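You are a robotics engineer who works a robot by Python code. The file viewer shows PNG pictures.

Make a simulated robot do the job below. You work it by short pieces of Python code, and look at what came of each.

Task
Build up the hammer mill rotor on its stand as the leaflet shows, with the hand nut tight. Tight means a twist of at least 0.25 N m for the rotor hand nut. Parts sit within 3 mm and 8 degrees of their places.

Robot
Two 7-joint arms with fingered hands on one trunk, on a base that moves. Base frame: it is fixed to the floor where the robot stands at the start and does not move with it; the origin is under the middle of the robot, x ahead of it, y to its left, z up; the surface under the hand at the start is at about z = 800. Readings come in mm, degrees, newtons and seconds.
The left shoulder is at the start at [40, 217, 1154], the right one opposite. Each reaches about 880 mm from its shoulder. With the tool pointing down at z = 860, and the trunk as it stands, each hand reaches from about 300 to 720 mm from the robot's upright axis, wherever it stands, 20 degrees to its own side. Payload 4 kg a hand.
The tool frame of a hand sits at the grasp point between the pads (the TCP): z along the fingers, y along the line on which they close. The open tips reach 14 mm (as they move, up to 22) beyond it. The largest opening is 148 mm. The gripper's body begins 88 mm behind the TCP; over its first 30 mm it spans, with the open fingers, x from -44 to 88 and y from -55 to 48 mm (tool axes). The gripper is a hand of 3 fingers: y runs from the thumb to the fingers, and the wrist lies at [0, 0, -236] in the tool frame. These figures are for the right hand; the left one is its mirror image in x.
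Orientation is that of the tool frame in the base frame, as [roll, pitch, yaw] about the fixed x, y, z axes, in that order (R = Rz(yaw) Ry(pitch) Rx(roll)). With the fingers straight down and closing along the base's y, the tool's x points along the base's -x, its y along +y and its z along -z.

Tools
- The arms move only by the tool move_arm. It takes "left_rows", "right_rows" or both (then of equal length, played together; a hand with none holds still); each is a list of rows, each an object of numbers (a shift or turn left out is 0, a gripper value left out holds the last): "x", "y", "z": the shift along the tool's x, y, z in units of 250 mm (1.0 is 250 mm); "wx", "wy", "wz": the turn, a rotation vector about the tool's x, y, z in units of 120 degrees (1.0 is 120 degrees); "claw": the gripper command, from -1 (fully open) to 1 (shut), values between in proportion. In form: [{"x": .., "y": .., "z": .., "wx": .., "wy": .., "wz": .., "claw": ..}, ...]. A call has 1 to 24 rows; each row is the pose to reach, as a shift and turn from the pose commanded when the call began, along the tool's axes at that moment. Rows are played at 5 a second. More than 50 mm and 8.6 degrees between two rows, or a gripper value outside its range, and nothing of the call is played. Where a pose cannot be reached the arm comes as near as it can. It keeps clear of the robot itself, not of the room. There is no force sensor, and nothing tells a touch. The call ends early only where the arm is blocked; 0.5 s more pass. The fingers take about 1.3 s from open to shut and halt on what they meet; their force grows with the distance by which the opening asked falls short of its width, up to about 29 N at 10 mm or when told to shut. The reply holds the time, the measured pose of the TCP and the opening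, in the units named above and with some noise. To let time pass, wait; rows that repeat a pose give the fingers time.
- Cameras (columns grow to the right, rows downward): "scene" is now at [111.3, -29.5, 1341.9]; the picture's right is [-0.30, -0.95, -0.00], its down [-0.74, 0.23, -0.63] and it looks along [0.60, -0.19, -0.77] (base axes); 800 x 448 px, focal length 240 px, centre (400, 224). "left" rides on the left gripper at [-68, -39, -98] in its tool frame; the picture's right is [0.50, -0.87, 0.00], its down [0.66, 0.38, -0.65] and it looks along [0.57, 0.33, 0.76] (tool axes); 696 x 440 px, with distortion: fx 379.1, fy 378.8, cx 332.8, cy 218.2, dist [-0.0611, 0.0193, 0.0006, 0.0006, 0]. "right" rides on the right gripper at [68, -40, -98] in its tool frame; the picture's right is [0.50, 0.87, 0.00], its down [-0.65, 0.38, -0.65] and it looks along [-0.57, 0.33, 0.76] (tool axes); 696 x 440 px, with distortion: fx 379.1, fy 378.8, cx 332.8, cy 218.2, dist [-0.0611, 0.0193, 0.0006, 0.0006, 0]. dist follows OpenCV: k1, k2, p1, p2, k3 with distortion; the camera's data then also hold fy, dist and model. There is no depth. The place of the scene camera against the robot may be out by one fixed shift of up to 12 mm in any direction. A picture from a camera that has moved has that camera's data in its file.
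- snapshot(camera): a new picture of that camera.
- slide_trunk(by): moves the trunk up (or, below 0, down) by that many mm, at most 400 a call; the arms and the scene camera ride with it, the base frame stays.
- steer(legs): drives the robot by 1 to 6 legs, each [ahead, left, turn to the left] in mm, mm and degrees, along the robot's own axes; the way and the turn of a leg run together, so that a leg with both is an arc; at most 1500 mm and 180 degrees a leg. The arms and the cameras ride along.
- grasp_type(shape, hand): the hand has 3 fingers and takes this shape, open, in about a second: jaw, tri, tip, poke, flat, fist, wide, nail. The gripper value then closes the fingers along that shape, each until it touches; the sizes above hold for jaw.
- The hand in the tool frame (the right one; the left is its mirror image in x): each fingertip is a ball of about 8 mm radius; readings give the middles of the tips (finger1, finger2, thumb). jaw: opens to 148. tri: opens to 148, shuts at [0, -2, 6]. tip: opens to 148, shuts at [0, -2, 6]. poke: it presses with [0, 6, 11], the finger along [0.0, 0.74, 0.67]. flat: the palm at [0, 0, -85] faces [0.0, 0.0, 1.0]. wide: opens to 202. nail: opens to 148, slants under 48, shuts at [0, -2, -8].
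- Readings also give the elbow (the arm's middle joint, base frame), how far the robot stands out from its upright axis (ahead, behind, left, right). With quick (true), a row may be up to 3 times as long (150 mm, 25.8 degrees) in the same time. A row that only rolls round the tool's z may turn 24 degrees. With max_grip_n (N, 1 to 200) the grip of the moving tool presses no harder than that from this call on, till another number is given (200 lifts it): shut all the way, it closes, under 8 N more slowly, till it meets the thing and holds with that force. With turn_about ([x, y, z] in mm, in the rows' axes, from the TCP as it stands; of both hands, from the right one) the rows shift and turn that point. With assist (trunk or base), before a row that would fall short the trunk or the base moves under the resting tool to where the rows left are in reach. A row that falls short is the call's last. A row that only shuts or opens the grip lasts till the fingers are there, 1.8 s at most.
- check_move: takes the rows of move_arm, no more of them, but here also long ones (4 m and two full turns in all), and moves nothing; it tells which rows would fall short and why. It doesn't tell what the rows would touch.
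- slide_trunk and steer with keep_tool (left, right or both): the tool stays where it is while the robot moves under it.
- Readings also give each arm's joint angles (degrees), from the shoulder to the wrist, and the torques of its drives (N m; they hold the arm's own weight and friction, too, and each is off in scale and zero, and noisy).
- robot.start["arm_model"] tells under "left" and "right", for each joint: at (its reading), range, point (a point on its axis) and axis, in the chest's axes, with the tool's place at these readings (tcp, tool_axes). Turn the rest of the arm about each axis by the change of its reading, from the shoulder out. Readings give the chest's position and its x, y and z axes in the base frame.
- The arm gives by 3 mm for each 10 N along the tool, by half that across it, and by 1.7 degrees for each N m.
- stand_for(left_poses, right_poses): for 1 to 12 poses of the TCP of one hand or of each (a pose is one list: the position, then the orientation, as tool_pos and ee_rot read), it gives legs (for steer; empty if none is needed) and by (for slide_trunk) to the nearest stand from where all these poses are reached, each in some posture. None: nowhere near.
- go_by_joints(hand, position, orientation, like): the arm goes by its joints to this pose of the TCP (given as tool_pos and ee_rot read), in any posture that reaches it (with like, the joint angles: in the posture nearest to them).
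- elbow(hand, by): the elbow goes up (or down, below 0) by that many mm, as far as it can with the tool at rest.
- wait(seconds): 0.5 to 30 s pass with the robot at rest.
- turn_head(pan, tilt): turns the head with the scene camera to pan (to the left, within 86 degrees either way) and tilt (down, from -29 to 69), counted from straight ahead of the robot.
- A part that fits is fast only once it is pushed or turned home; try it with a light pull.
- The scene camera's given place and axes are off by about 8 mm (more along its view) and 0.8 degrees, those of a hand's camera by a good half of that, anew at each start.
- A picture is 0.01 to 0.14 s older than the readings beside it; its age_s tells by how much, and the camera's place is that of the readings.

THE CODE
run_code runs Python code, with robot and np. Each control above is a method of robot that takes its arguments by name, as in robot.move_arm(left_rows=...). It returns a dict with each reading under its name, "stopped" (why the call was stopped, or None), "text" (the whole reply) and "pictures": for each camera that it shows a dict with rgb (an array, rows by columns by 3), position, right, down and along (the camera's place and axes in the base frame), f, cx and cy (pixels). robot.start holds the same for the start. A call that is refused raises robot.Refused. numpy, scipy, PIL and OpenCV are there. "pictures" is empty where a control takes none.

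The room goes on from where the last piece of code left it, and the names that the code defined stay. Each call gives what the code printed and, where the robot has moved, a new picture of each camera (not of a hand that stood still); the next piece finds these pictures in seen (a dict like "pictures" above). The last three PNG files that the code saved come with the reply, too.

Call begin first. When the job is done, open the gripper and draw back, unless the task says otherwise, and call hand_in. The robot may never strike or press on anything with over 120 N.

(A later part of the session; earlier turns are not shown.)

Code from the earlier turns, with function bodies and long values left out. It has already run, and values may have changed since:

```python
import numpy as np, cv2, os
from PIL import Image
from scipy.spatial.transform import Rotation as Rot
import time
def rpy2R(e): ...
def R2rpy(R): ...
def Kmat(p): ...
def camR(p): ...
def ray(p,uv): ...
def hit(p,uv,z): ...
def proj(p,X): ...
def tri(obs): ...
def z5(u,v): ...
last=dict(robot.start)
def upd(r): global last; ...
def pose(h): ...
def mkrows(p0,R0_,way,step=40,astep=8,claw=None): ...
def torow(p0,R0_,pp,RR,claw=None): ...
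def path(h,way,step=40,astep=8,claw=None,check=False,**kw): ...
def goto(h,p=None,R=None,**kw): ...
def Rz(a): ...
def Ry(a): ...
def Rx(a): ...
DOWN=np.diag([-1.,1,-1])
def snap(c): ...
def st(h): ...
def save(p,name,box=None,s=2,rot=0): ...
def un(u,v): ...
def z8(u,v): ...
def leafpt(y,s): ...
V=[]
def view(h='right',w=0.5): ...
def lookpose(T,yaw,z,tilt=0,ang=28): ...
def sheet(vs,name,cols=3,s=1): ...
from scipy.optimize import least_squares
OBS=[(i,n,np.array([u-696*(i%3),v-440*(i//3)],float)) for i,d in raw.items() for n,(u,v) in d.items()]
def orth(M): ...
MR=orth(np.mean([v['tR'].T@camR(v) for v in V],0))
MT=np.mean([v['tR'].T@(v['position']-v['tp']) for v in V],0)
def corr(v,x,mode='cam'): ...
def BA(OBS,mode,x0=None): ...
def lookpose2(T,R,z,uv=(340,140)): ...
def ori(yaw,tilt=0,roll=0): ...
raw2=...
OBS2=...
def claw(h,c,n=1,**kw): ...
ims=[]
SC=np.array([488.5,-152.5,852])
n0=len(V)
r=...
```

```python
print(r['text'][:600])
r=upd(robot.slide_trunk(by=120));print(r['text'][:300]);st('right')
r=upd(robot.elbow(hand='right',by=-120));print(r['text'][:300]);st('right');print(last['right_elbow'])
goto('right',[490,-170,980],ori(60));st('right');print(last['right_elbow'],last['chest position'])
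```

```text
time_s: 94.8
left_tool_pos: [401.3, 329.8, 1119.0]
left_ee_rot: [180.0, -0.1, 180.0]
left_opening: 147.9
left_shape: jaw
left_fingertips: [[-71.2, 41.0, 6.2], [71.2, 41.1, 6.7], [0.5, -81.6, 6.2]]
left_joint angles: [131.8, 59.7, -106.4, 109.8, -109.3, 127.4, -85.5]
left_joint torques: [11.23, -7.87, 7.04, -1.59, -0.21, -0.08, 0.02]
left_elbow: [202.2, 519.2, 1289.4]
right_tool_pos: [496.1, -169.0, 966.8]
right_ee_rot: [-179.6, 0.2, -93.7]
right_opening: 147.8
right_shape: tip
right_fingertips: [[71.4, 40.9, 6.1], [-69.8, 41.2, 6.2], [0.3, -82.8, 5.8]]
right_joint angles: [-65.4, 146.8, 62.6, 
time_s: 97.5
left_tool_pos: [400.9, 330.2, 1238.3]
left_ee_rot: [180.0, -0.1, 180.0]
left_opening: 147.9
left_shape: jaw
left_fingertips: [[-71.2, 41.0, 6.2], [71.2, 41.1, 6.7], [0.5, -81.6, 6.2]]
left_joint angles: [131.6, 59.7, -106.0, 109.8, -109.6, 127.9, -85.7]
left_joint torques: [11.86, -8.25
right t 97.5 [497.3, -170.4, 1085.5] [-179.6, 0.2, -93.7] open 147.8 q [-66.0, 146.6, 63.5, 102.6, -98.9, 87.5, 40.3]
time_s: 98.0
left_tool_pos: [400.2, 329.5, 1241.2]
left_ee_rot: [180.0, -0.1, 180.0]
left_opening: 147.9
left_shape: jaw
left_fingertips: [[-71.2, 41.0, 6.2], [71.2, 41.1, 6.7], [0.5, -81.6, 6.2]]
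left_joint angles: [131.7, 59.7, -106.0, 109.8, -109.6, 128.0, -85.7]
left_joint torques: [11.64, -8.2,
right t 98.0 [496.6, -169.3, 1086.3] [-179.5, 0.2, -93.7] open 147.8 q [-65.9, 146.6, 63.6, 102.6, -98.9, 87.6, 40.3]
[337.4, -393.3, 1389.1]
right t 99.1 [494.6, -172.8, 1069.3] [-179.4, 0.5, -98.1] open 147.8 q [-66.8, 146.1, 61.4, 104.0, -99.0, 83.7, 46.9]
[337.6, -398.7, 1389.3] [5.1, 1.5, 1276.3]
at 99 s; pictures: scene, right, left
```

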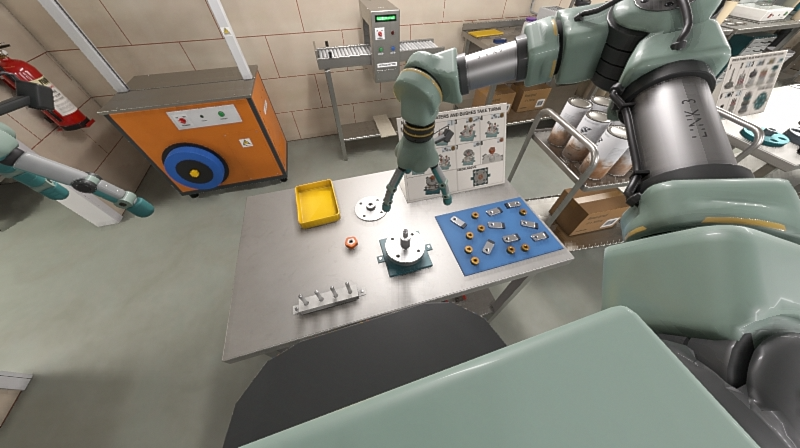

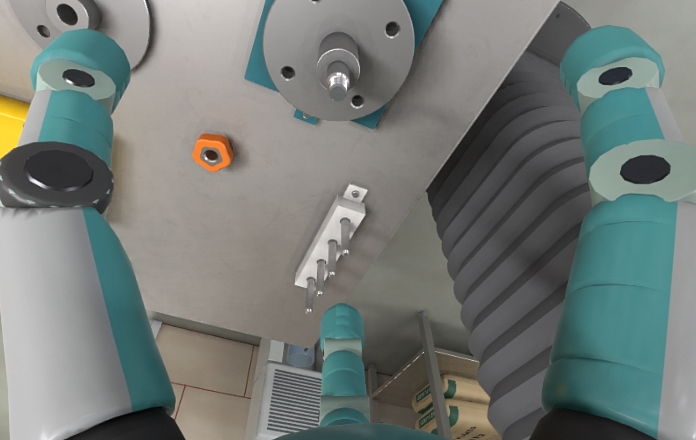

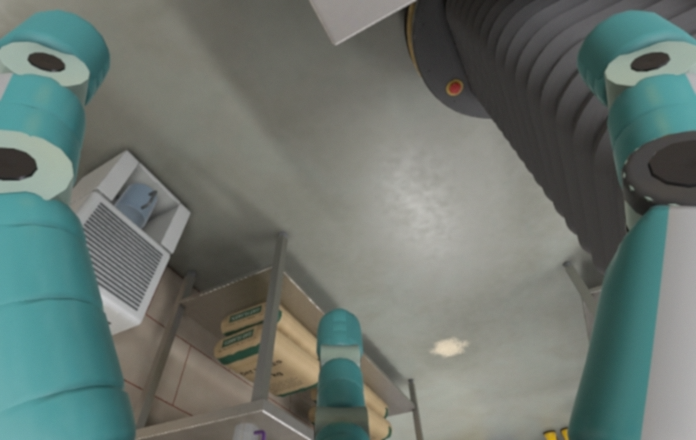

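```python
print(r['text'][-500:])
AM=robot.start['arm_model']
def fk(h,q,full=False):
    m=AM[h];R=np.eye(3);t=np.zeros(3);pts=[]
    for i in range(7):
        a=np.array(m['axis'][i]);a=a/np.linalg.norm(a);p=np.array(m['point'][i])
        pts.append(R@p+t)
        Ri=Rot.from_rotvec(a*np.radians(q[i]-m['at'][i])).as_matrix()
        t=R@(p-Ri@p)+t;R=R@Ri
    tp=R@np.array(m['tcp'])+t;tR=R@np.array(m['tool_axes']).T
    return (tp,tR,pts) if full else (tp,tR)
def fkw(h,q,ch=None,cR=None):
    ch=np.array(last['chest position']) if ch is None else ch;cR=np.array(last['chest axes']) if cR is None else cR
    p,R=fk(h,q);return ch+cR.T@p,cR.T@R
for v in V[::3]:
    p,R=fkw('right',v['q'],v['chest'],v['chestR']);print(p-v['tp'],np.degrees(Rot.from_matrix(orth(R)@v['tR'].T).as_rotvec()))
def ik(h,p,R,q0,ch=None,w=0.02):
    ch=np.array(last['chest position']) if ch is None else np.array(ch)
    rg=np.array(AM[h]['range'])
    def f(q):
        pp,RR=fk(h,q);return np.r_[pp+ch-p,np.degrees(Rot.from_matrix(orth(RR)@R.T).as_rotvec())*3,w*(q-q0)]
    s=least_squares(f,np.clip(q0,rg[:,0]+1,rg[:,1]-1),bounds=(rg[:,0],rg[:,1]))
    return s.x,np.linalg.norm(s.fun[:6]),fk(h,s.x,True)[2][3]+ch
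for q0 in ([70,40,60,90,100,90,0],[70,40,90,90,-100,90,0],[70,40,-90,90,-100,120,0],[100,45,-70,90,-100,100,0]):
    print(ik('right',np.array([490,-150,900]),DOWN,np.array(q0,float)))
```

```text
ht_joint angles: [-65.9, 146.6, 63.6, 102.6, -98.9, 87.6, 40.3]
right_joint torques: [16.95, 1.08, 6.19, -2.14, -0.17, 0.03, -0.04]
right_elbow: [337.4, -393.3, 1389.1]
right hand out of reach, approached as far as the arm can: row 1
trunk travel left (down, up): [-445.0, 61.0]
robot x, y, heading: [1.3, -0.6, 0.2]
stands out: [588.0, 276.0, 592.0, 470.0]
chest position: [4.7, 1.6, 1272.0]
chest axes: [[1.0, 0.0, -0.0041], [0.0, 1.0, -0.0007], [0.0041, 0.0007, 1.0]]
head pan, tilt: [-17.3, 50.6]
[-5.47  1.64  3.04] [-0.02 -0.31  0.  ]
[-4.08  1.81  1.11] [-0.1  -0.18  0.01]
[-2.59  2.52  2.02] [-0.15 -0.22  0.09]
[-4.95  0.54  5.12] [-0.16 -0.22  0.13]
[-2.98  3.01  3.33] [-0.1  -0.18  0.24]
[-2.9   2.01  1.84] [-0.11 -0.08  0.  ]
[-3.92  2.85  2.96] [ 0.05 -0.28  0.05]
[-4.97  1.83  1.97] [-0.07 -0.23  0.01]
[-4.77  0.91  1.92] [-0.21 -0.22  0.08]
(array([103.01, -23.  , 147.  ,  87.92,  54.72,  60.32,  23.64]), np.float64(41.05920157129427), array([ 380.39,  -85.16, 1331.06]))
(array([103.  , -23.  , 147.  ,  87.89,  54.68,  60.33,  23.68]), np.float64(41.05922059103331), array([ 380.39,  -85.16, 1331.04]))
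(array([  57.28,   30.38,  -66.81,   97.16, -158.53,  121.15,  107.56]), np.float64(0.024240953636285596), array([ 324.89, -374.1 , 1111.03]))
(array([  61.07,   31.57,  -72.79,   97.16, -152.05,  115.13,  112.83]), np.float64(0.026452213593867367), array([ 331.37, -379.96, 1128.93]))
at 99 s; pictures: none, as the robot has not moved
```

```python
rg=np.array(AM['right']['range'])
def ikm(h,p,R,q0,ch):
    rg=np.array(AM[h]['range']);mid=rg.mean(1);hw=(rg[:,1]-rg[:,0])/2
    def f(q):
        pp,RR=fk(h,q);return np.r_[pp+ch-p,np.degrees(Rot.from_matrix(orth(RR)@R.T).as_rotvec())*3,(((q-mid)/hw)**3*[1,1,1,1,1,1,0.1])*1.0]
    s=least_squares(f,np.clip(q0,rg[:,0]+1,rg[:,1]-1),bounds=(rg[:,0],rg[:,1]),max_nfev=60)
    return s.x.round(0),round(np.linalg.norm(s.fun[:6]),1),(fk(h,s.x,True)[2][3]+ch).round(0)
for cz in [1150,1270]:
  for q0 in ([80,40,-80,100,-120,110,90],[0,100,0,100,-100,100,90]):
    print(cz,q0)
    for p in ([410,140,880],[410,25,950],[488,-152,900],[390,-350,812],[570,-600,812],[715,-100,830],[715,-100,960]):
        print('  ',p,*ikm('right',np.array(p),DOWN,np.array(q0,float),np.array([4,0,cz])))
```

```text
1150 [80, 40, -80, 100, -120, 110, 90]
   [410, 140, 880] [  94.   -8. -102.   86. -113.   93.  156.] 0.0 [ 397. -134. 1171.]
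   [410, 25, 950] [ 104.   10. -101.  106. -107.   94.  155.] 0.0 [ 395. -249. 1236.]
   [488, -152, 900] [  97.   34. -104.  103. -115.   95.  129.] 0.0 [ 358. -394. 1185.]
   [390, -350, 812] [  77.   68.  -95.  118. -130.   93.  114.] 0.0 [ 198. -543. 1113.]
   [570, -600, 812] [  78.   40.  -87.   11. -115.   93.   33.] 10.5 [ 332. -427. 1093.]
   [715, -100, 830] [  82.   -5.  -90.   11. -119.   90.   79.] 26.3 [ 398. -154. 1103.]
   [715, -100, 960] [  93.   -5.  -88.   11. -125.  106.   72.] 23.7 [ 401. -153. 1175.]
1150 [0, 100, 0, 100, -100, 100, 90]
   [410, 140, 880] [-66. 147.  58. 129.  95. -32.  14.] 197.1 [ 339. -392. 1268.]
   [410, 25, 950] [-66. 147.  67. 126. -97.  56. 163.] 95.6 [ 338. -390. 1273.]
   [488, -152, 900] [-66. 147.  52. 108. -95.  66. 137.] 20.7 [ 339. -393. 1266.]
   [390, -350, 812] [ -59.  130.   20.  118. -104.   48.  134.] 0.0 [ 263. -486. 1256.]
   [570, -600, 812] [  77.   40.  -80.   11. -122.   94.   32.] 10.5 [ 332. -427. 1093.]
   [715, -100, 830] [-66. 147.  41.  94. -84.  29. 134.] 172.5 [ 339. -397. 1261.]
   [715, -100, 960] [-66. 147.  55.  87. -85.  49. 124.] 129.9 [ 339. -392. 1267.]
1270 [80, 40, -80, 100, -120, 110, 90]
   [410, 140, 880] [  79.   -9. -106.   80. -124.   88.  156.] 0.0 [ 388. -127. 1197.]
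   [410, 25, 950] [  90.    9. -107.  104. -119.   87.  160.] 0.0 [ 405. -243. 1266.]
   [488, -152, 900] [  83.   32. -106.   98. -123.   85.  133.] 0.0 [ 362. -384. 1227.]
   [390, -350, 812] [  62.   62.  -96.  107. -135.   77.  119.] 0.0 [ 212. -523. 1176.]
   [570, -600, 812] [  64.   38.  -78.   11. -111.   74.   40.] 29.0 [ 319. -417. 1147.]
   [715, -100, 830] [  71.   -4.  -84.   11. -122.   73.   86.] 42.8 [ 383. -156. 1157.]
   [715, -100, 960] [  83.   -5.  -88.   11. -122.   92.   79.] 25.5 [ 399. -154. 1229.]
1270 [0, 100, 0, 100, -100, 100, 90]
   [410, 140, 880] [  79.   -9. -106.   80. -124.   88.  156.] 0.0 [ 388. -127. 1197.]
   [410, 25, 950] [ -66.  147.   48.  128. -104.   35.  172.] 136.3 [ 339. -394. 1384.]
   [488, -152, 900] [-66. 147.  32. 114. -98.  33. 153.] 74.3 [ 338. -400. 1378.]
   [390, -350, 812] [  58.   62.  -90.  107. -137.   79.  117.] 0.0 [ 206. -524. 1167.]
   [570, -600, 812] [  62.   37.  -54.   11. -134.   77.   39.] 29.0 [ 319. -417. 1147.]
   [715, -100, 830] [-66. 147.  31.  99. -90.  18. 145.] 238.6 [ 338. -400. 1377.]
   [715, -100, 960] [-66. 147.  42.  93. -83.  30. 133.] 168.1 [ 339. -396. 1381.]
at 99 s; pictures: none, as the robot has not moved
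```

```python
def upd(r):
    global last
    for k,v in r.items():
        if k!='pictures': last[k]=v
    if r.get('stopped'): print('STOPPED:',r['stopped'])
    for l in r['text'].split('\n'):
        k=l.split(':')[0]
        if k not in r and l.strip() and l.strip()!='taken': print('NOTE:',l); r['short']=True
    return r
goto('right',[380,-400,1170],ori(30));st('right')
q,e,el=ikm('right',np.array([380,-400,1170]),ori(30),np.array([100,60,-100,110,-110,110,80.]),np.array(last['chest position']));print(q,e,el)
r=upd(robot.go_by_joints(hand='right',position=[380,-400,1170],orientation=[float(a) for a in R2rpy(ori(30))],like=[float(a) for a in q]));st('right');print(last['right_elbow'],last['chest position'])
```

```text
right t 101.1 [379.3, -401.2, 1171.1] [179.6, 0.2, -150.0] open 147.8 q [-30.5, 111.6, 41.4, 114.5, -104.5, 109.3, 62.3]
[ 119.   73. -101.  114. -121.  129.   55.] 0.0 [ 159. -557. 1338.]
right t 107.4 [380.7, -400.5, 1169.5] [180.0, 0.1, -150.1] open 147.8 q [116.4, 73.7, -95.7, 114.6, -123.2, 131.8, 54.4]
[158.1, -557.7, 1331.0] [5.2, -0.7, 1273.5]
at 107 s; pictures: scene, right
```

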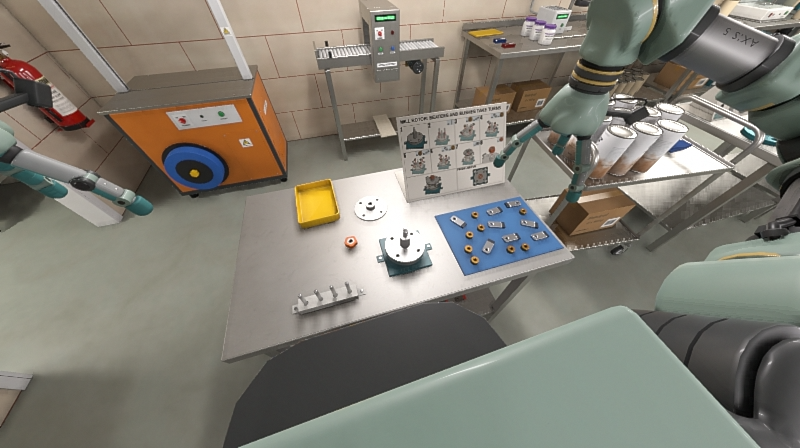

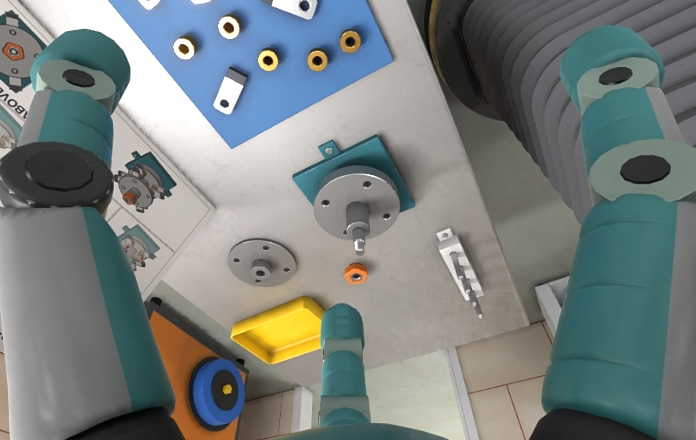

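```python
r=upd(robot.slide_trunk(by=-100));st('right')
cmd={}
def sync(h,n=1):
    p,R=pose(h);c=snap(h)
    if h=='right':
        R2=orth(camR(c))@MR.T;p2=c['position']-R2@MT;p=(p+p2)/2;R=orth(R+R2)
    cmd[h]=(p,R)
sync('right');sync('left')
def dev(h='right'):
    p,R=pose(h);return np.r_[p-cmd[h][0],np.degrees(Rot.from_matrix(R@cmd[h][1].T).as_rotvec())]
def path(h,way,step=40,astep=8,claw=None,check=False,**kw):
    p0,R0_=cmd[h]
    w2=[];pa,Ra=p0,R0_
    for p,R in way:
        pa=pa if p is None else np.array(p,float);Ra=Ra if R is None else R;w2.append((pa,Ra))
    ps=mkrows(p0,R0_,w2,step,astep)
    if check:
        if len(ps)>24: ps=[ps[i] for i in np.linspace(0,len(ps)-1,24).astype(int)]
        r=robot.check_move(**{h+'_rows':[torow(p0,R0_,*q) for q in ps]});print(r['text'].split('\n'+h+' fingertips')[0]);return r
    while ps:
        ch,ps=ps[:24],ps[24:]
        r=upd(robot.move_arm(**{h+'_rows':[torow(p0,R0_,*q,claw) for q in ch]},**kw))
        if r.get('stopped') or r.get('short'):
            sync(h);raise RuntimeError('move stopped or short: %s %s'%(last[h+'_tool_pos'],last[h+'_joint angles']))
        p0,R0_=ch[-1];cmd[h]=(p0,R0_)
    return r
def view(h='right',w=0.5):
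    if w: upd(robot.wait(seconds=w))
    p=dict(snap(h));p['tp'],p['tR']=pose(h);p['q']=np.array(last[h+'_joint angles']);p['tips']=np.array(last[h+'_fingertips']);p['hand']=h
    p['chest']=np.array(last['chest position']);p['chestR']=np.array(last['chest axes']);p['tau']=np.array(last[h+'_joint torques'])
    p['cp'],p['cR']=cmd[h];p['open']=last[h+'_opening']
    V.append(p);p['id']=len(V)-1;return p
n0=len(V)
A=lookpose2(SC,ori(60),975,(340,130))
goto('right',[400,-330,1050],ori(60))
for d in [[0,-30,20],[20,0,0],[-20,0,0],[0,0,20],[0,20,0]]:
    goto('right',A+d,ori(60));goto('right',A);v=view();print(v['id'],dev(),v['position'],v['q'],v['chest'])
g=[cv2.cvtColor(v['rgb'],cv2.COLOR_RGB2GRAY).astype(np.float32)[10:230,200:480] for v in V[n0:]]
for a in g[1:]: print(cv2.phaseCorrelate(g[0],a,cv2.createHanningWindow((280,220),cv2.CV_32F)))
```

```text
right t 109.4 [379.2, -399.5, 1069.0] [180.0, 0.1, -150.1] open 147.8 q [118.6, 73.6, -98.4, 114.6, -122.0, 130.4, 55.2]
25 [ 3.24  1.41 -0.8  -0.09  0.05  0.  ] [ 496.  -266.5 1072.7] [  97.4   39.2  -93.6  102.8 -119.5  109.2   58.2] [   4.5    0.7 1173.2]
26 [ 0.34 -1.49 -2.1  -0.09  0.05  0.  ] [ 493.4 -269.8 1071.8] [  97.3   39.8  -93.6  103.5 -119.6  109.1   58.4] [   5.6    0.3 1174.5]
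27 [ 1.54 -2.29  1.4  -0.09  0.05  0.  ] [ 495.3 -268.4 1074.1] [  97.6   39.7  -93.6  103.  -119.4  109.4   57.9] [   5.     1.  1172.6]
28 [ 1.94  1.61  0.3  -0.09  0.05  0.  ] [ 495.4 -266.7 1073.9] [  97.5   39.3  -93.5  103.  -119.5  109.3   58.3] [   5.1    1.  1172.6]
29 [ 0.34  2.41  0.7  -0.09  0.05  0.  ] [ 495.3 -267.2 1073.5] [  97.4   39.3  -93.5  103.  -119.5  109.3   58.3] [   4.9    0.7 1171.5]
((-4.77631304597341, 5.450545501026127), 0.9806064895347313)
((-1.6252384249025056, 3.6785510217041377), 0.9129235649108887)
((-1.9995435767168885, -0.6110341466201987), 0.9784277148305633)
((-2.1053741080331463, 0.4216287629848807), 0.9918436657352212)
at 122 s; pictures: scene, right, left
```

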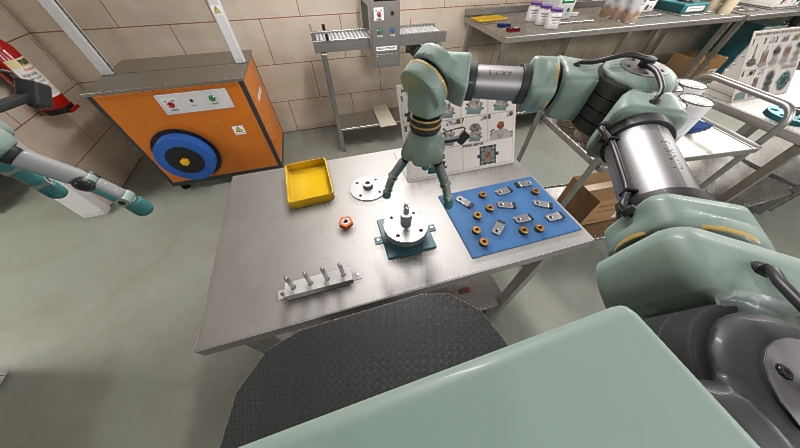

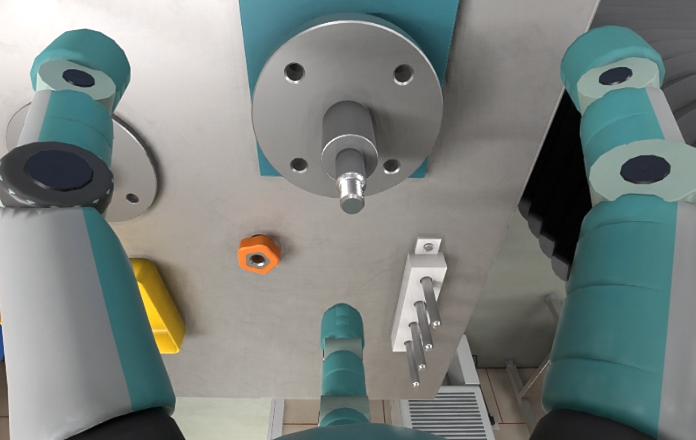

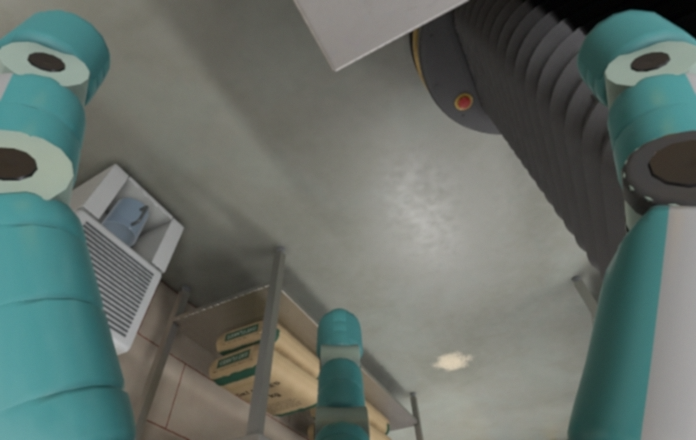

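```python
def rel(h,d,**kw): return goto(h,cmd[h][0]+np.array(d,float),**kw)
n0=len(V);view()
win=cv2.createHanningWindow((280,220),cv2.CV_32F)
def gg(v): return cv2.cvtColor(v['rgb'],cv2.COLOR_RGB2GRAY).astype(np.float32)[10:230,200:480]
for d in [[1,0,0],[1,0,0],[1,0,0],[0.5,0,0],[-0.5,0,0],[-1,0,0],[-2,0,0],[0,1,0],[0,1,0],[0,-2,0],[0,0,0],[5,0,0],[-5,0,0],[10,0,0],[-10,0,0]]:
    rel('right',d);v=view();s=cv2.phaseCorrelate(gg(V[n0]),gg(v),win)[0]
    print(d,'cmd',v['cp']-V[n0]['cp'],'tp',v['tp']-V[n0]['tp'],'cam',v['position']-V[n0]['position'],'img',np.array([s[0]*0.62,-s[1]*0.7]))
save(V[-1],'a.png',box=(220,0,480,230),s=6)
```

```text
[1, 0, 0] cmd [1. 0. 0.] tp [ 1.4 -1.9 -0.5] cam [ 1.4 -0.2 -0.7] img [ 0.95 -0.92]
[1, 0, 0] cmd [2. 0. 0.] tp [ 3.2 -2.   0.3] cam [ 1.4 -0.1 -0.5] img [ 1.82 -1.39]
[1, 0, 0] cmd [3. 0. 0.] tp [ 4.4 -3.7 -1.2] cam [ 1.9 -2.5 -1.1] img [ 2.79 -2.01]
[0.5, 0, 0] cmd [3.5 0.  0. ] tp [ 4.4 -3.7 -1.2] cam [ 1.9 -2.4 -1.1] img [ 2.82 -1.81]
[-0.5, 0, 0] cmd [3. 0. 0.] tp [ 4.4 -3.7 -1.2] cam [ 1.9 -2.5 -1.1] img [ 2.82 -2.  ]
[-1, 0, 0] cmd [2. 0. 0.] tp [ 2.5 -3.1 -1.5] cam [ 1.3 -0.8 -0.2] img [ 1.71 -1.37]
[-2, 0, 0] cmd [0. 0. 0.] tp [ 0.6 -4.5 -0.5] cam [-1.  -1.1 -1.8] img [-0.64 -2.49]
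[0, 1, 0] cmd [0. 1. 0.] tp [ 1.3 -1.3 -1.8] cam [-1.4 -0.5 -1.7] img [-0.1  -1.11]
[0, 1, 0] cmd [0. 2. 0.] tp [ 0.4 -0.9 -1.8] cam [-0.9  1.3 -0.2] img [-0.73 -0.25]
[0, -2, 0] cmd [0. 0. 0.] tp [ 1.9 -1.7 -1.3] cam [ 0.2  0.  -0.7] img [-0.2  -1.44]
[0, 0, 0] cmd [0. 0. 0.] tp [ 1.8 -1.6 -1.3] cam [ 0.1  0.1 -0.7] img [-0.21 -1.42]
[5, 0, 0] cmd [5. 0. 0.] tp [ 5.4 -1.6 -0.5] cam [ 3.8  0.6 -1.2] img [ 4.69 -1.04]
[-5, 0, 0] cmd [0. 0. 0.] tp [ 2.9 -2.  -0.4] cam [-1.1  0.1 -0.2] img [-0.27 -0.93]
[10, 0, 0] cmd [10.  0.  0.] tp [11.8 -2.3 -0.6] cam [ 9.4 -0.5 -0.6] img [11.57 -1.58]
[-10, 0, 0] cmd [0. 0. 0.] tp [ 0.5 -1.1 -1. ] cam [-2.2  0.1 -0.7] img [-0.12 -0.77]
at 138 s; pictures: scene, a.png
```

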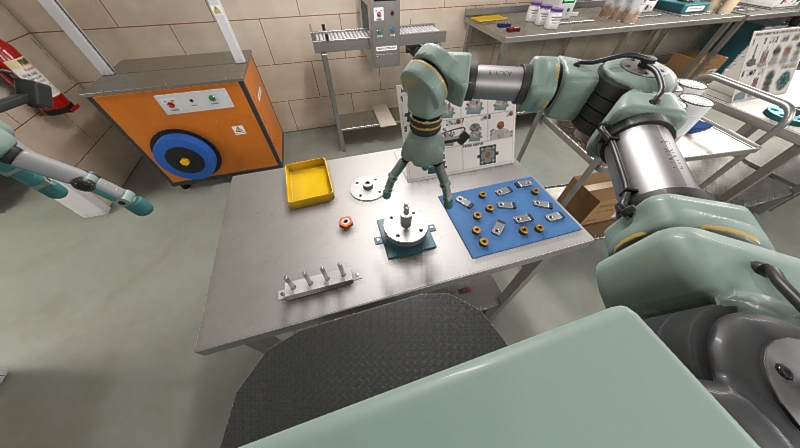

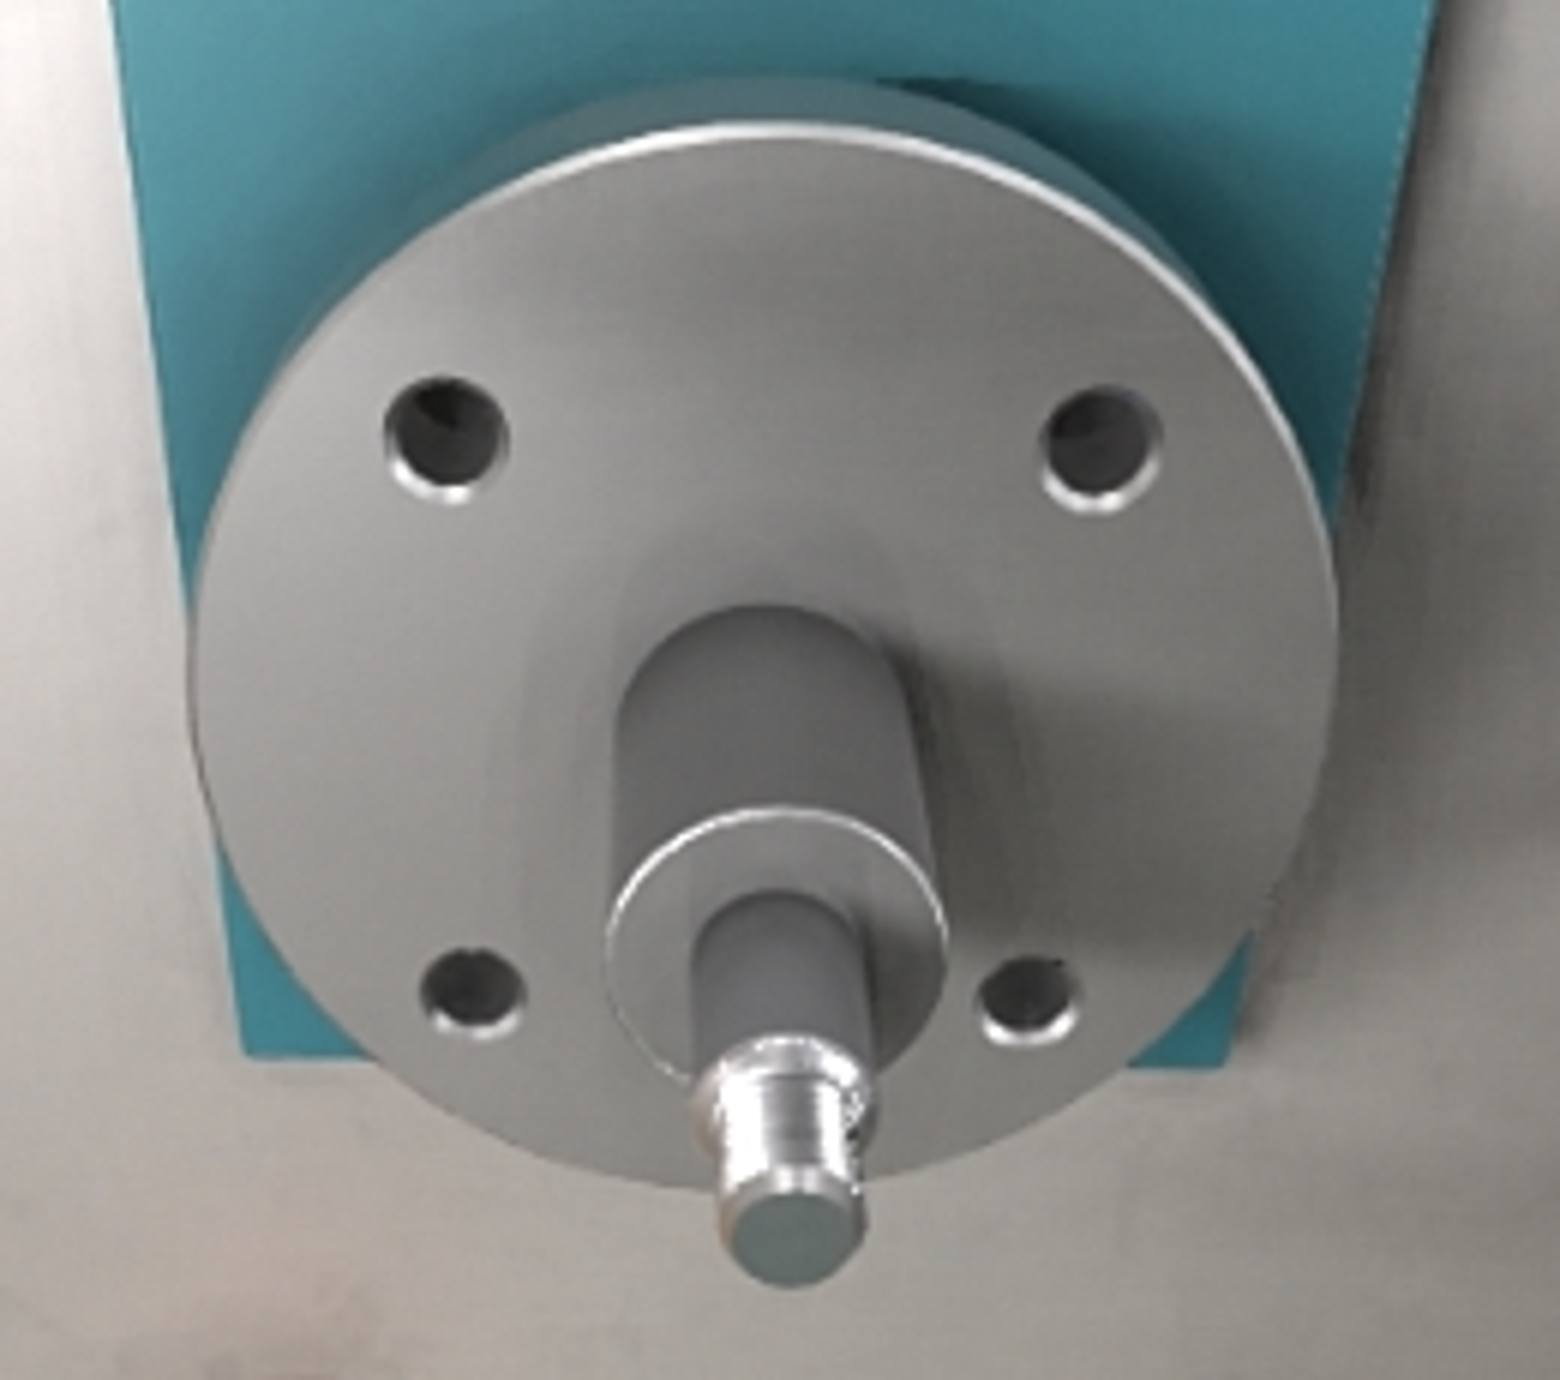

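```python
from scipy.ndimage import map_coordinates, gaussian_filter
from scipy.sparse import lil_matrix
DIST=np.array(V[0]['dist']);FX,FY,CX,CY=379.1,378.8,332.8,218.2
def pj(c,R,X):
    Y=(X-c)@R;x=Y[:,0]/Y[:,2];y=Y[:,1]/Y[:,2];r2=x*x+y*y;k=1+DIST[0]*r2+DIST[1]*r2*r2
    xd=x*k+2*DIST[2]*x*y+DIST[3]*(r2+2*x*x);yd=y*k+DIST[2]*(r2+2*y*y)+2*DIST[3]*x*y
    return np.c_[FX*xd+CX,FY*yd+CY]
MOPEN=np.zeros((440,696),np.uint8)
for poly in ([(22,70),(35,40),(70,22),(115,30),(138,60),(130,100),(118,130),(118,210),(142,250),(182,390),(182,440),(0,440),(0,140),(18,130)],
             [(552,60),(575,28),(620,18),(660,45),(672,90),(696,130),(696,440),(535,440),(545,300),(580,200),(578,130),(570,100)],
             [(312,305),(342,295),(370,305),(378,420),(460,440),(260,440),(312,420)]):
    cv2.fillPoly(MOPEN,[np.array(poly)],1)
G=dict(cx=488.5,cy=-152.5,zt=852.,a0=44.5,Rb=46.,rh=6.,R=60.,zr=851.,rs=15.,zs=895.,rt=4.5,zz=936.,pw=65.,pl=65.,zp=816.,z0=803.,pa=-0.5,px=0.,py=0.,
       mx0=356.5,mx1=606.5,my1=-304.5,ma=-0.6,zm=805.)
def circ(c,r,z,n,a0=0):
    t=np.arange(n)*2*np.pi/n+a0;return np.c_[c[0]+r*np.cos(t),c[1]+r*np.sin(t),np.full(n,z)],np.c_[-np.sin(t),np.cos(t),np.zeros(n)]
HN=['BL','FL','FR','BR']
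def holec(g,k): 
    a=np.radians(g['a0']+90*k);return np.array([g['cx']+g['Rb']*np.cos(a),g['cy']+g['Rb']*np.sin(a),g['zt']])
def seg(a,b,n):
    t=np.linspace(0.06,0.94,n)[:,None];d=(b-a)/np.linalg.norm(b-a);return a+(b-a)*t,np.tile(d,(n,1))
def model(g,cam):
    c=(g['cx'],g['cy']);L=[]
    for k in range(4): L.append(('hole',)+circ(holec(g,k),g['rh'],g['zt'],16))
    L.append(('rim',)+circ(c,g['R'],g['zr'],72))
    L.append(('sh',)+circ(c,g['rs'],g['zs'],24))
    L.append(('top',)+circ(c,g['rt'],g['zz'],16))
    Rp=Rz(g['pa']);pc=np.array([g['cx']+g['px'],g['cy']+g['py'],0])
    cs=[pc+Rp@np.array([sx*g['pl'],sy*g['pw'],0]) for sx,sy in [(1,-1),(1,1),(-1,1),(-1,-1)]]
    for k in range(4):
        a,b=cs[k],cs[(k+1)%4];n=np.cross(b-a,[0,0,1]);z=g['z0'] if n@(cam-a)>0 else g['zp']
        L.append(('plate',)+seg(a+[0,0,z],b+[0,0,z],20))
    Rm=Rz(g['ma']);o=np.array([480,g['my1'],g['zm']])
    cs=[o+Rm@np.array([x-480,y,0]) for x,y in [(g['mx1'],-330),(g['mx1'],0),(g['mx0'],0),(g['mx0'],-330)]]
    for k in range(3): L.append(('mat',)+seg(cs[k],cs[k+1],24))
    return np.concatenate([[l[0]]*len(l[1]) for l in L]),np.concatenate([l[1] for l in L]),np.concatenate([l[2] for l in L])
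def occl(cam,X,cyls):
    t=np.linspace(0,1,60)[None,:,None];d=cam-X;d=d/d[:,2:3];P=X[:,None,:]+d[:,None,:]*(1.5+t*135)
    o=np.zeros(len(X),bool)
    for (x,y,r,z0,z1) in cyls: o|=(((P[...,0]-x)**2+(P[...,1]-y)**2<r*r)&(P[...,2]>z0)&(P[...,2]<z1)).any(1)
    return o
def standcyl(g): return [(g['cx'],g['cy'],g['R']+1,g['zt']-18,g['zt']-0.5),(g['cx'],g['cy'],g['rs']+1,g['zt'],g['zs']),(g['cx'],g['cy'],8.5,g['zs'],g['zz'])]
def edges(v,c,R,X,T,kind,rad,mask=None):
    if 'sm' not in v: v['sm']=gaussian_filter(v['rgb'].astype(np.float32),(0.6,0.6,0))
    im=v['sm'];uv=pj(c,R,X);t=pj(c,R,X+T*0.3)-uv;t/=np.linalg.norm(t,axis=1)[:,None];n=np.c_[t[:,1],-t[:,0]]
    ok=(uv[:,0]>rad+3)&(uv[:,0]<692-rad)&(uv[:,1]>rad+3)&(uv[:,1]<436-rad)&((X-c)@R[:,2]>20)&(np.abs((X-c)@R[:,0])<1.2*((X-c)@R[:,2]))&(np.abs((X-c)@R[:,1])<0.8*((X-c)@R[:,2]))
    if mask is not None: ok&=mask[np.clip(uv[:,1],0,439).astype(int),np.clip(uv[:,0],0,695).astype(int)]==0
    s=np.arange(-rad-1,rad+1.01,0.25);pr=0
    for o in (-1,0,1):
        P=uv[:,None,:]+n[:,None,:]*s[None,:,None]+t[:,None,:]*o*0.8
        pr=pr+np.stack([map_coordinates(im[...,k],[P[...,1],P[...,0]],order=1,mode='nearest') for k in range(3)],-1)/3
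    d=(pr[:,4:]-pr[:,:-4]);ss=s[2:-2];gm=np.linalg.norm(d,axis=2)/1.7
    ch=np.abs(d[...,2]-d[...,0]);isc=np.isin(kind,['plate','mat']);gm[isc]=ch[isc]
    sc=gm*np.exp(-0.5*(ss/(0.7*rad))**2);j=sc.argmax(1);i=np.arange(len(j))
    for _ in range(3):
        j=np.clip(j,1,len(ss)-2);j=j+np.argmax(np.stack([gm[i,j-1],gm[i,j],gm[i,j+1]],1),1)-1
    ok&=(j>0)&(j<len(ss)-1);j=np.clip(j,1,len(ss)-2)
    a,b,cc=gm[i,j-1],gm[i,j],gm[i,j+1];off=ss[j]+0.25*np.clip(0.5*(a-cc)/(a-2*b+cc-1e-6),-1,1)
    ok&=b>5
    return ok,uv+n*off[:,None],n,np.clip(b/20,0.3,1)
def rawpose(v):
    R1=orth(camR(v));c1=np.array(v['position'])
    if v.get('hand','right')!='right': return c1,R1
    R2=v['tR']@MR;c2=v['tp']+v['tR']@MT
    return (c1+c2)/2,orth(R1+R2)
def campose(v,he,d=np.zeros(6)):
    if 'raw' not in v: v['raw']=rawpose(v)
    c,R=v['raw']
    return c+R@he[:3]+d[:3],Rot.from_rotvec(np.radians(d[3:])).as_matrix()@R@Rot.from_rotvec(np.radians(he[3:])).as_matrix()
def overlay(v,c,R,X,ok=None,E=None,s=3,box=(0,0,696,440)):
    im=np.array(Image.fromarray(v['rgb']).crop(box).resize((int((box[2]-box[0])*s),int((box[3]-box[1])*s)),Image.BICUBIC))
    uv=(pj(c,R,X)+0.5-box[:2])*s-0.5
    for i,p in enumerate(uv):
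        if np.abs(p).max()<1e4 and (ok is None or ok[i]): cv2.circle(im,(int(round(p[0])),int(round(p[1]))),2,(255,0,0),-1)
    if E is not None:
        for p in ((E+0.5-box[:2])*s-0.5)[ok]: cv2.circle(im,(int(round(p[0])),int(round(p[1]))),1,(0,255,0),-1)
    return im
HE=np.array([-2.2,4.2,-5.5,0.07,-0.36,-0.13])
ims=[]
for i in (29,21,9,14):
    v=V[i];c,R=campose(v,HE);k,X,T=model(G,c);ims.append(overlay(v,c,R,X,~occl(c,X,standcyl(G)),s=2,box=(150,0,600,330)))
sheet(ims,'s1.png',cols=2)
```

```text
at 138 s; pictures: s1.png
```

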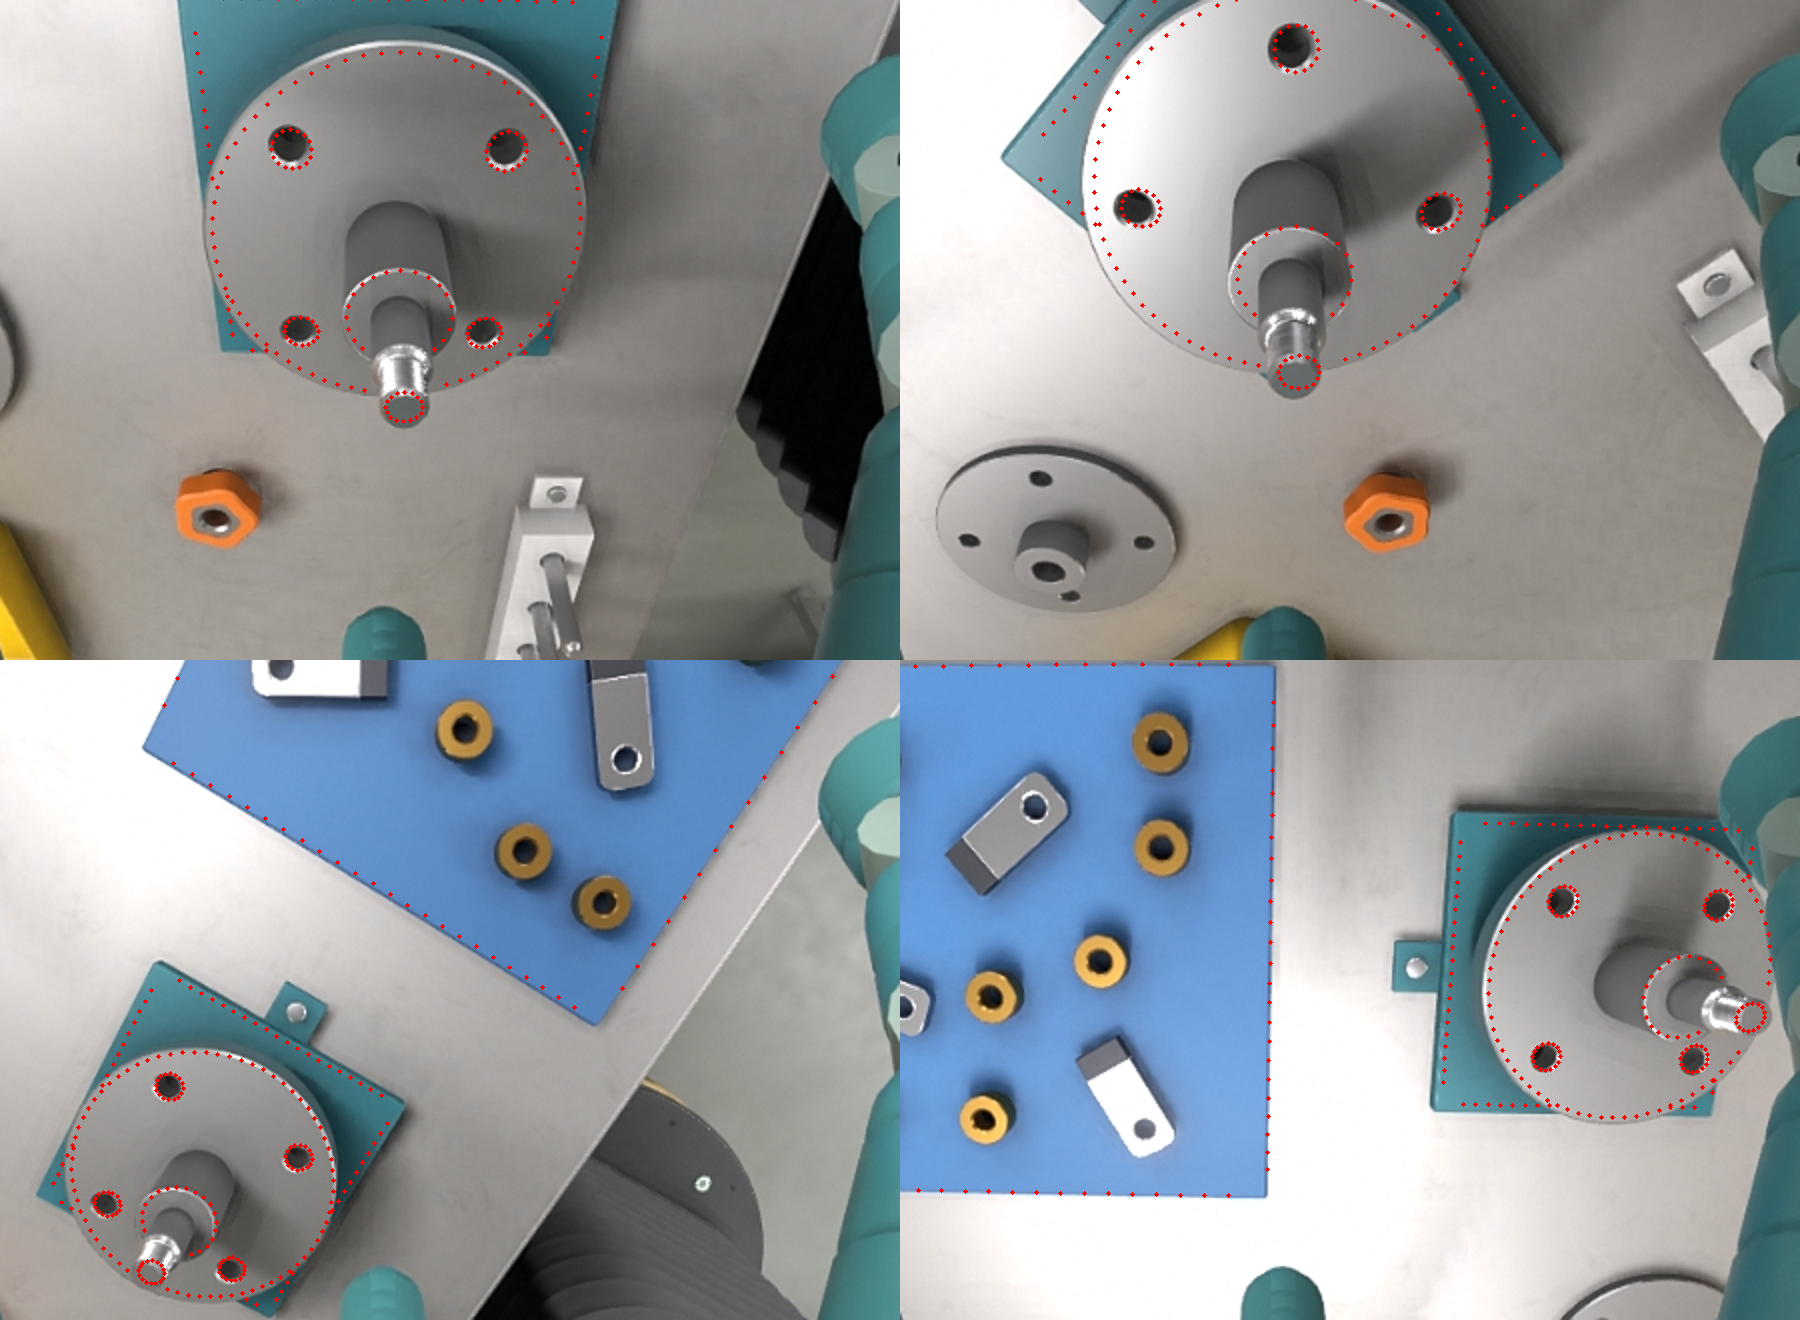

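```python
G.update(R=62.,pw=70.,pl=70.,rs=16.,zz=937.)
ids=list(range(30));D={i:np.zeros(6) for i in ids};GK=list(G)
WK=dict(hole=1.,rim=1.,sh=0.7,top=0.7,plate=1.,mat=1.)
def gba(rad,iters=2,sig=0.6):
    global HE
    for it in range(iters):
        ng=len(GK);N=6+ng+6*len(ids);H=np.zeros((N,N));b=np.zeros(N);allr={}
        for ii,i in enumerate(ids):
            v=V[i];c,R=campose(v,HE,D[i]);k,X,T=model(G,c)
            ok,E,n,w=edges(v,c,R,X,T,k,rad,MOPEN);ok&=~occl(c,X,standcyl(G))
            def rs(he,g,d,X_=None):
                cc,RR=campose(v,he,d);XX=model(g,c)[1] if X_ is None else X_
                return (((pj(cc,RR,XX)-E)*n).sum(1))[ok]
            r0=rs(HE,G,D[i],X);J=[];e=1e-3
            for j in range(6): J.append((rs(HE+e*np.eye(6)[j],G,D[i],X)-r0)/e)
            for key in GK: g=dict(G);g[key]+=e;J.append((rs(HE,g,D[i])-r0)/e)
            for j in range(6): J.append((rs(HE,G,D[i]+e*np.eye(6)[j],X)-r0)/e)
            J=np.array(J).T;W=w[ok]/(1+(r0/sig)**2)/1.0**2
            idx=np.r_[np.arange(6+ng),6+ng+6*ii+np.arange(6)]
            H[np.ix_(idx,idx)]+=J.T@(J*W[:,None]);b[idx]+=J.T@(W*r0)
            pw=1/np.array([.6,.6,.6,.06,.06,.06])**2;H[idx[-6:],idx[-6:]]+=pw;b[idx[-6:]]+=pw*D[i]
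            for kk,rr in zip(k[ok],r0): allr.setdefault(kk,[]).append(rr)
        H[np.arange(N),np.arange(N)]+=1e-3
        dx=-np.linalg.solve(H,b);HE=HE+dx[:6]
        for j,key in enumerate(GK): G[key]+=dx[6+j]
        for ii,i in enumerate(ids): D[i]=D[i]+dx[6+ng+6*ii:12+ng+6*ii]
    print(rad,{k:(len(r),round(1.48*np.median(np.abs(r)),2)) for k,r in allr.items()})
    return np.sqrt(np.diag(np.linalg.inv(H)))[:6]
t0=time.time()
gba(5,2,2.0);gba(3,2,1.0);sd=gba(2.5,3,0.6)
print(HE,sd);print({k:round(float(x),2) for k,x in G.items()});print(np.std(list(D.values()),0),time.time()-t0)
ims=[]
for i in (29,21,9,14):
    v=V[i];c,R=campose(v,HE,D[i]);k,X,T=model(G,c);ims.append(overlay(v,c,R,X,~occl(c,X,standcyl(G)),s=3,box=(200,0,500,230) if i>20 else ((130,100,430,330) if i==9 else (350,40,650,270))))
sheet(ims,'s1.png',cols=2)
```

```text
5 {np.str_('hole'): (1602, np.float64(0.7)), np.str_('rim'): (1729, np.float64(0.5)), np.str_('sh'): (495, np.float64(0.54)), np.str_('top'): (391, np.float64(1.22)), np.str_('plate'): (1175, np.float64(0.4)), np.str_('mat'): (812, np.float64(0.22))}
3 {np.str_('hole'): (1603, np.float64(0.41)), np.str_('rim'): (1734, np.float64(0.34)), np.str_('sh'): (489, np.float64(0.42)), np.str_('top'): (394, np.float64(0.7)), np.str_('plate'): (1164, np.float64(0.27)), np.str_('mat'): (815, np.float64(0.19))}
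2.5 {np.str_('hole'): (1600, np.float64(0.37)), np.str_('rim'): (1735, np.float64(0.32)), np.str_('sh'): (488, np.float64(0.39)), np.str_('top'): (390, np.float64(0.4)), np.str_('plate'): (1162, np.float64(0.27)), np.str_('mat'): (818, np.float64(0.2))}
[-3.37  5.09 -3.61  0.34 -0.24  0.28] [0.25 0.53 0.65 0.04 0.05 0.06]
{'cx': 489.81, 'cy': -153.57, 'zt': 850.5, 'a0': 43.81, 'Rb': 46.19, 'rh': 5.31, 'R': 62.05, 'zr': 851.02, 'rs': 15.98, 'zs': 896.59, 'rt': 4.97, 'zz': 938.47, 'pw': 69.86, 'pl': 69.96, 'zp': 810.47, 'z0': 801.98, 'pa': -1.14, 'px': -0.11, 'py': 0.11, 'mx0': 356.33, 'mx1': 606.6, 'my1': -303.89, 'ma': -1.17, 'zm': 804.49}
[0.26 0.37 0.36 0.02 0.02 0.02] 11.88007402420044
at 138 s; pictures: s1.png
```

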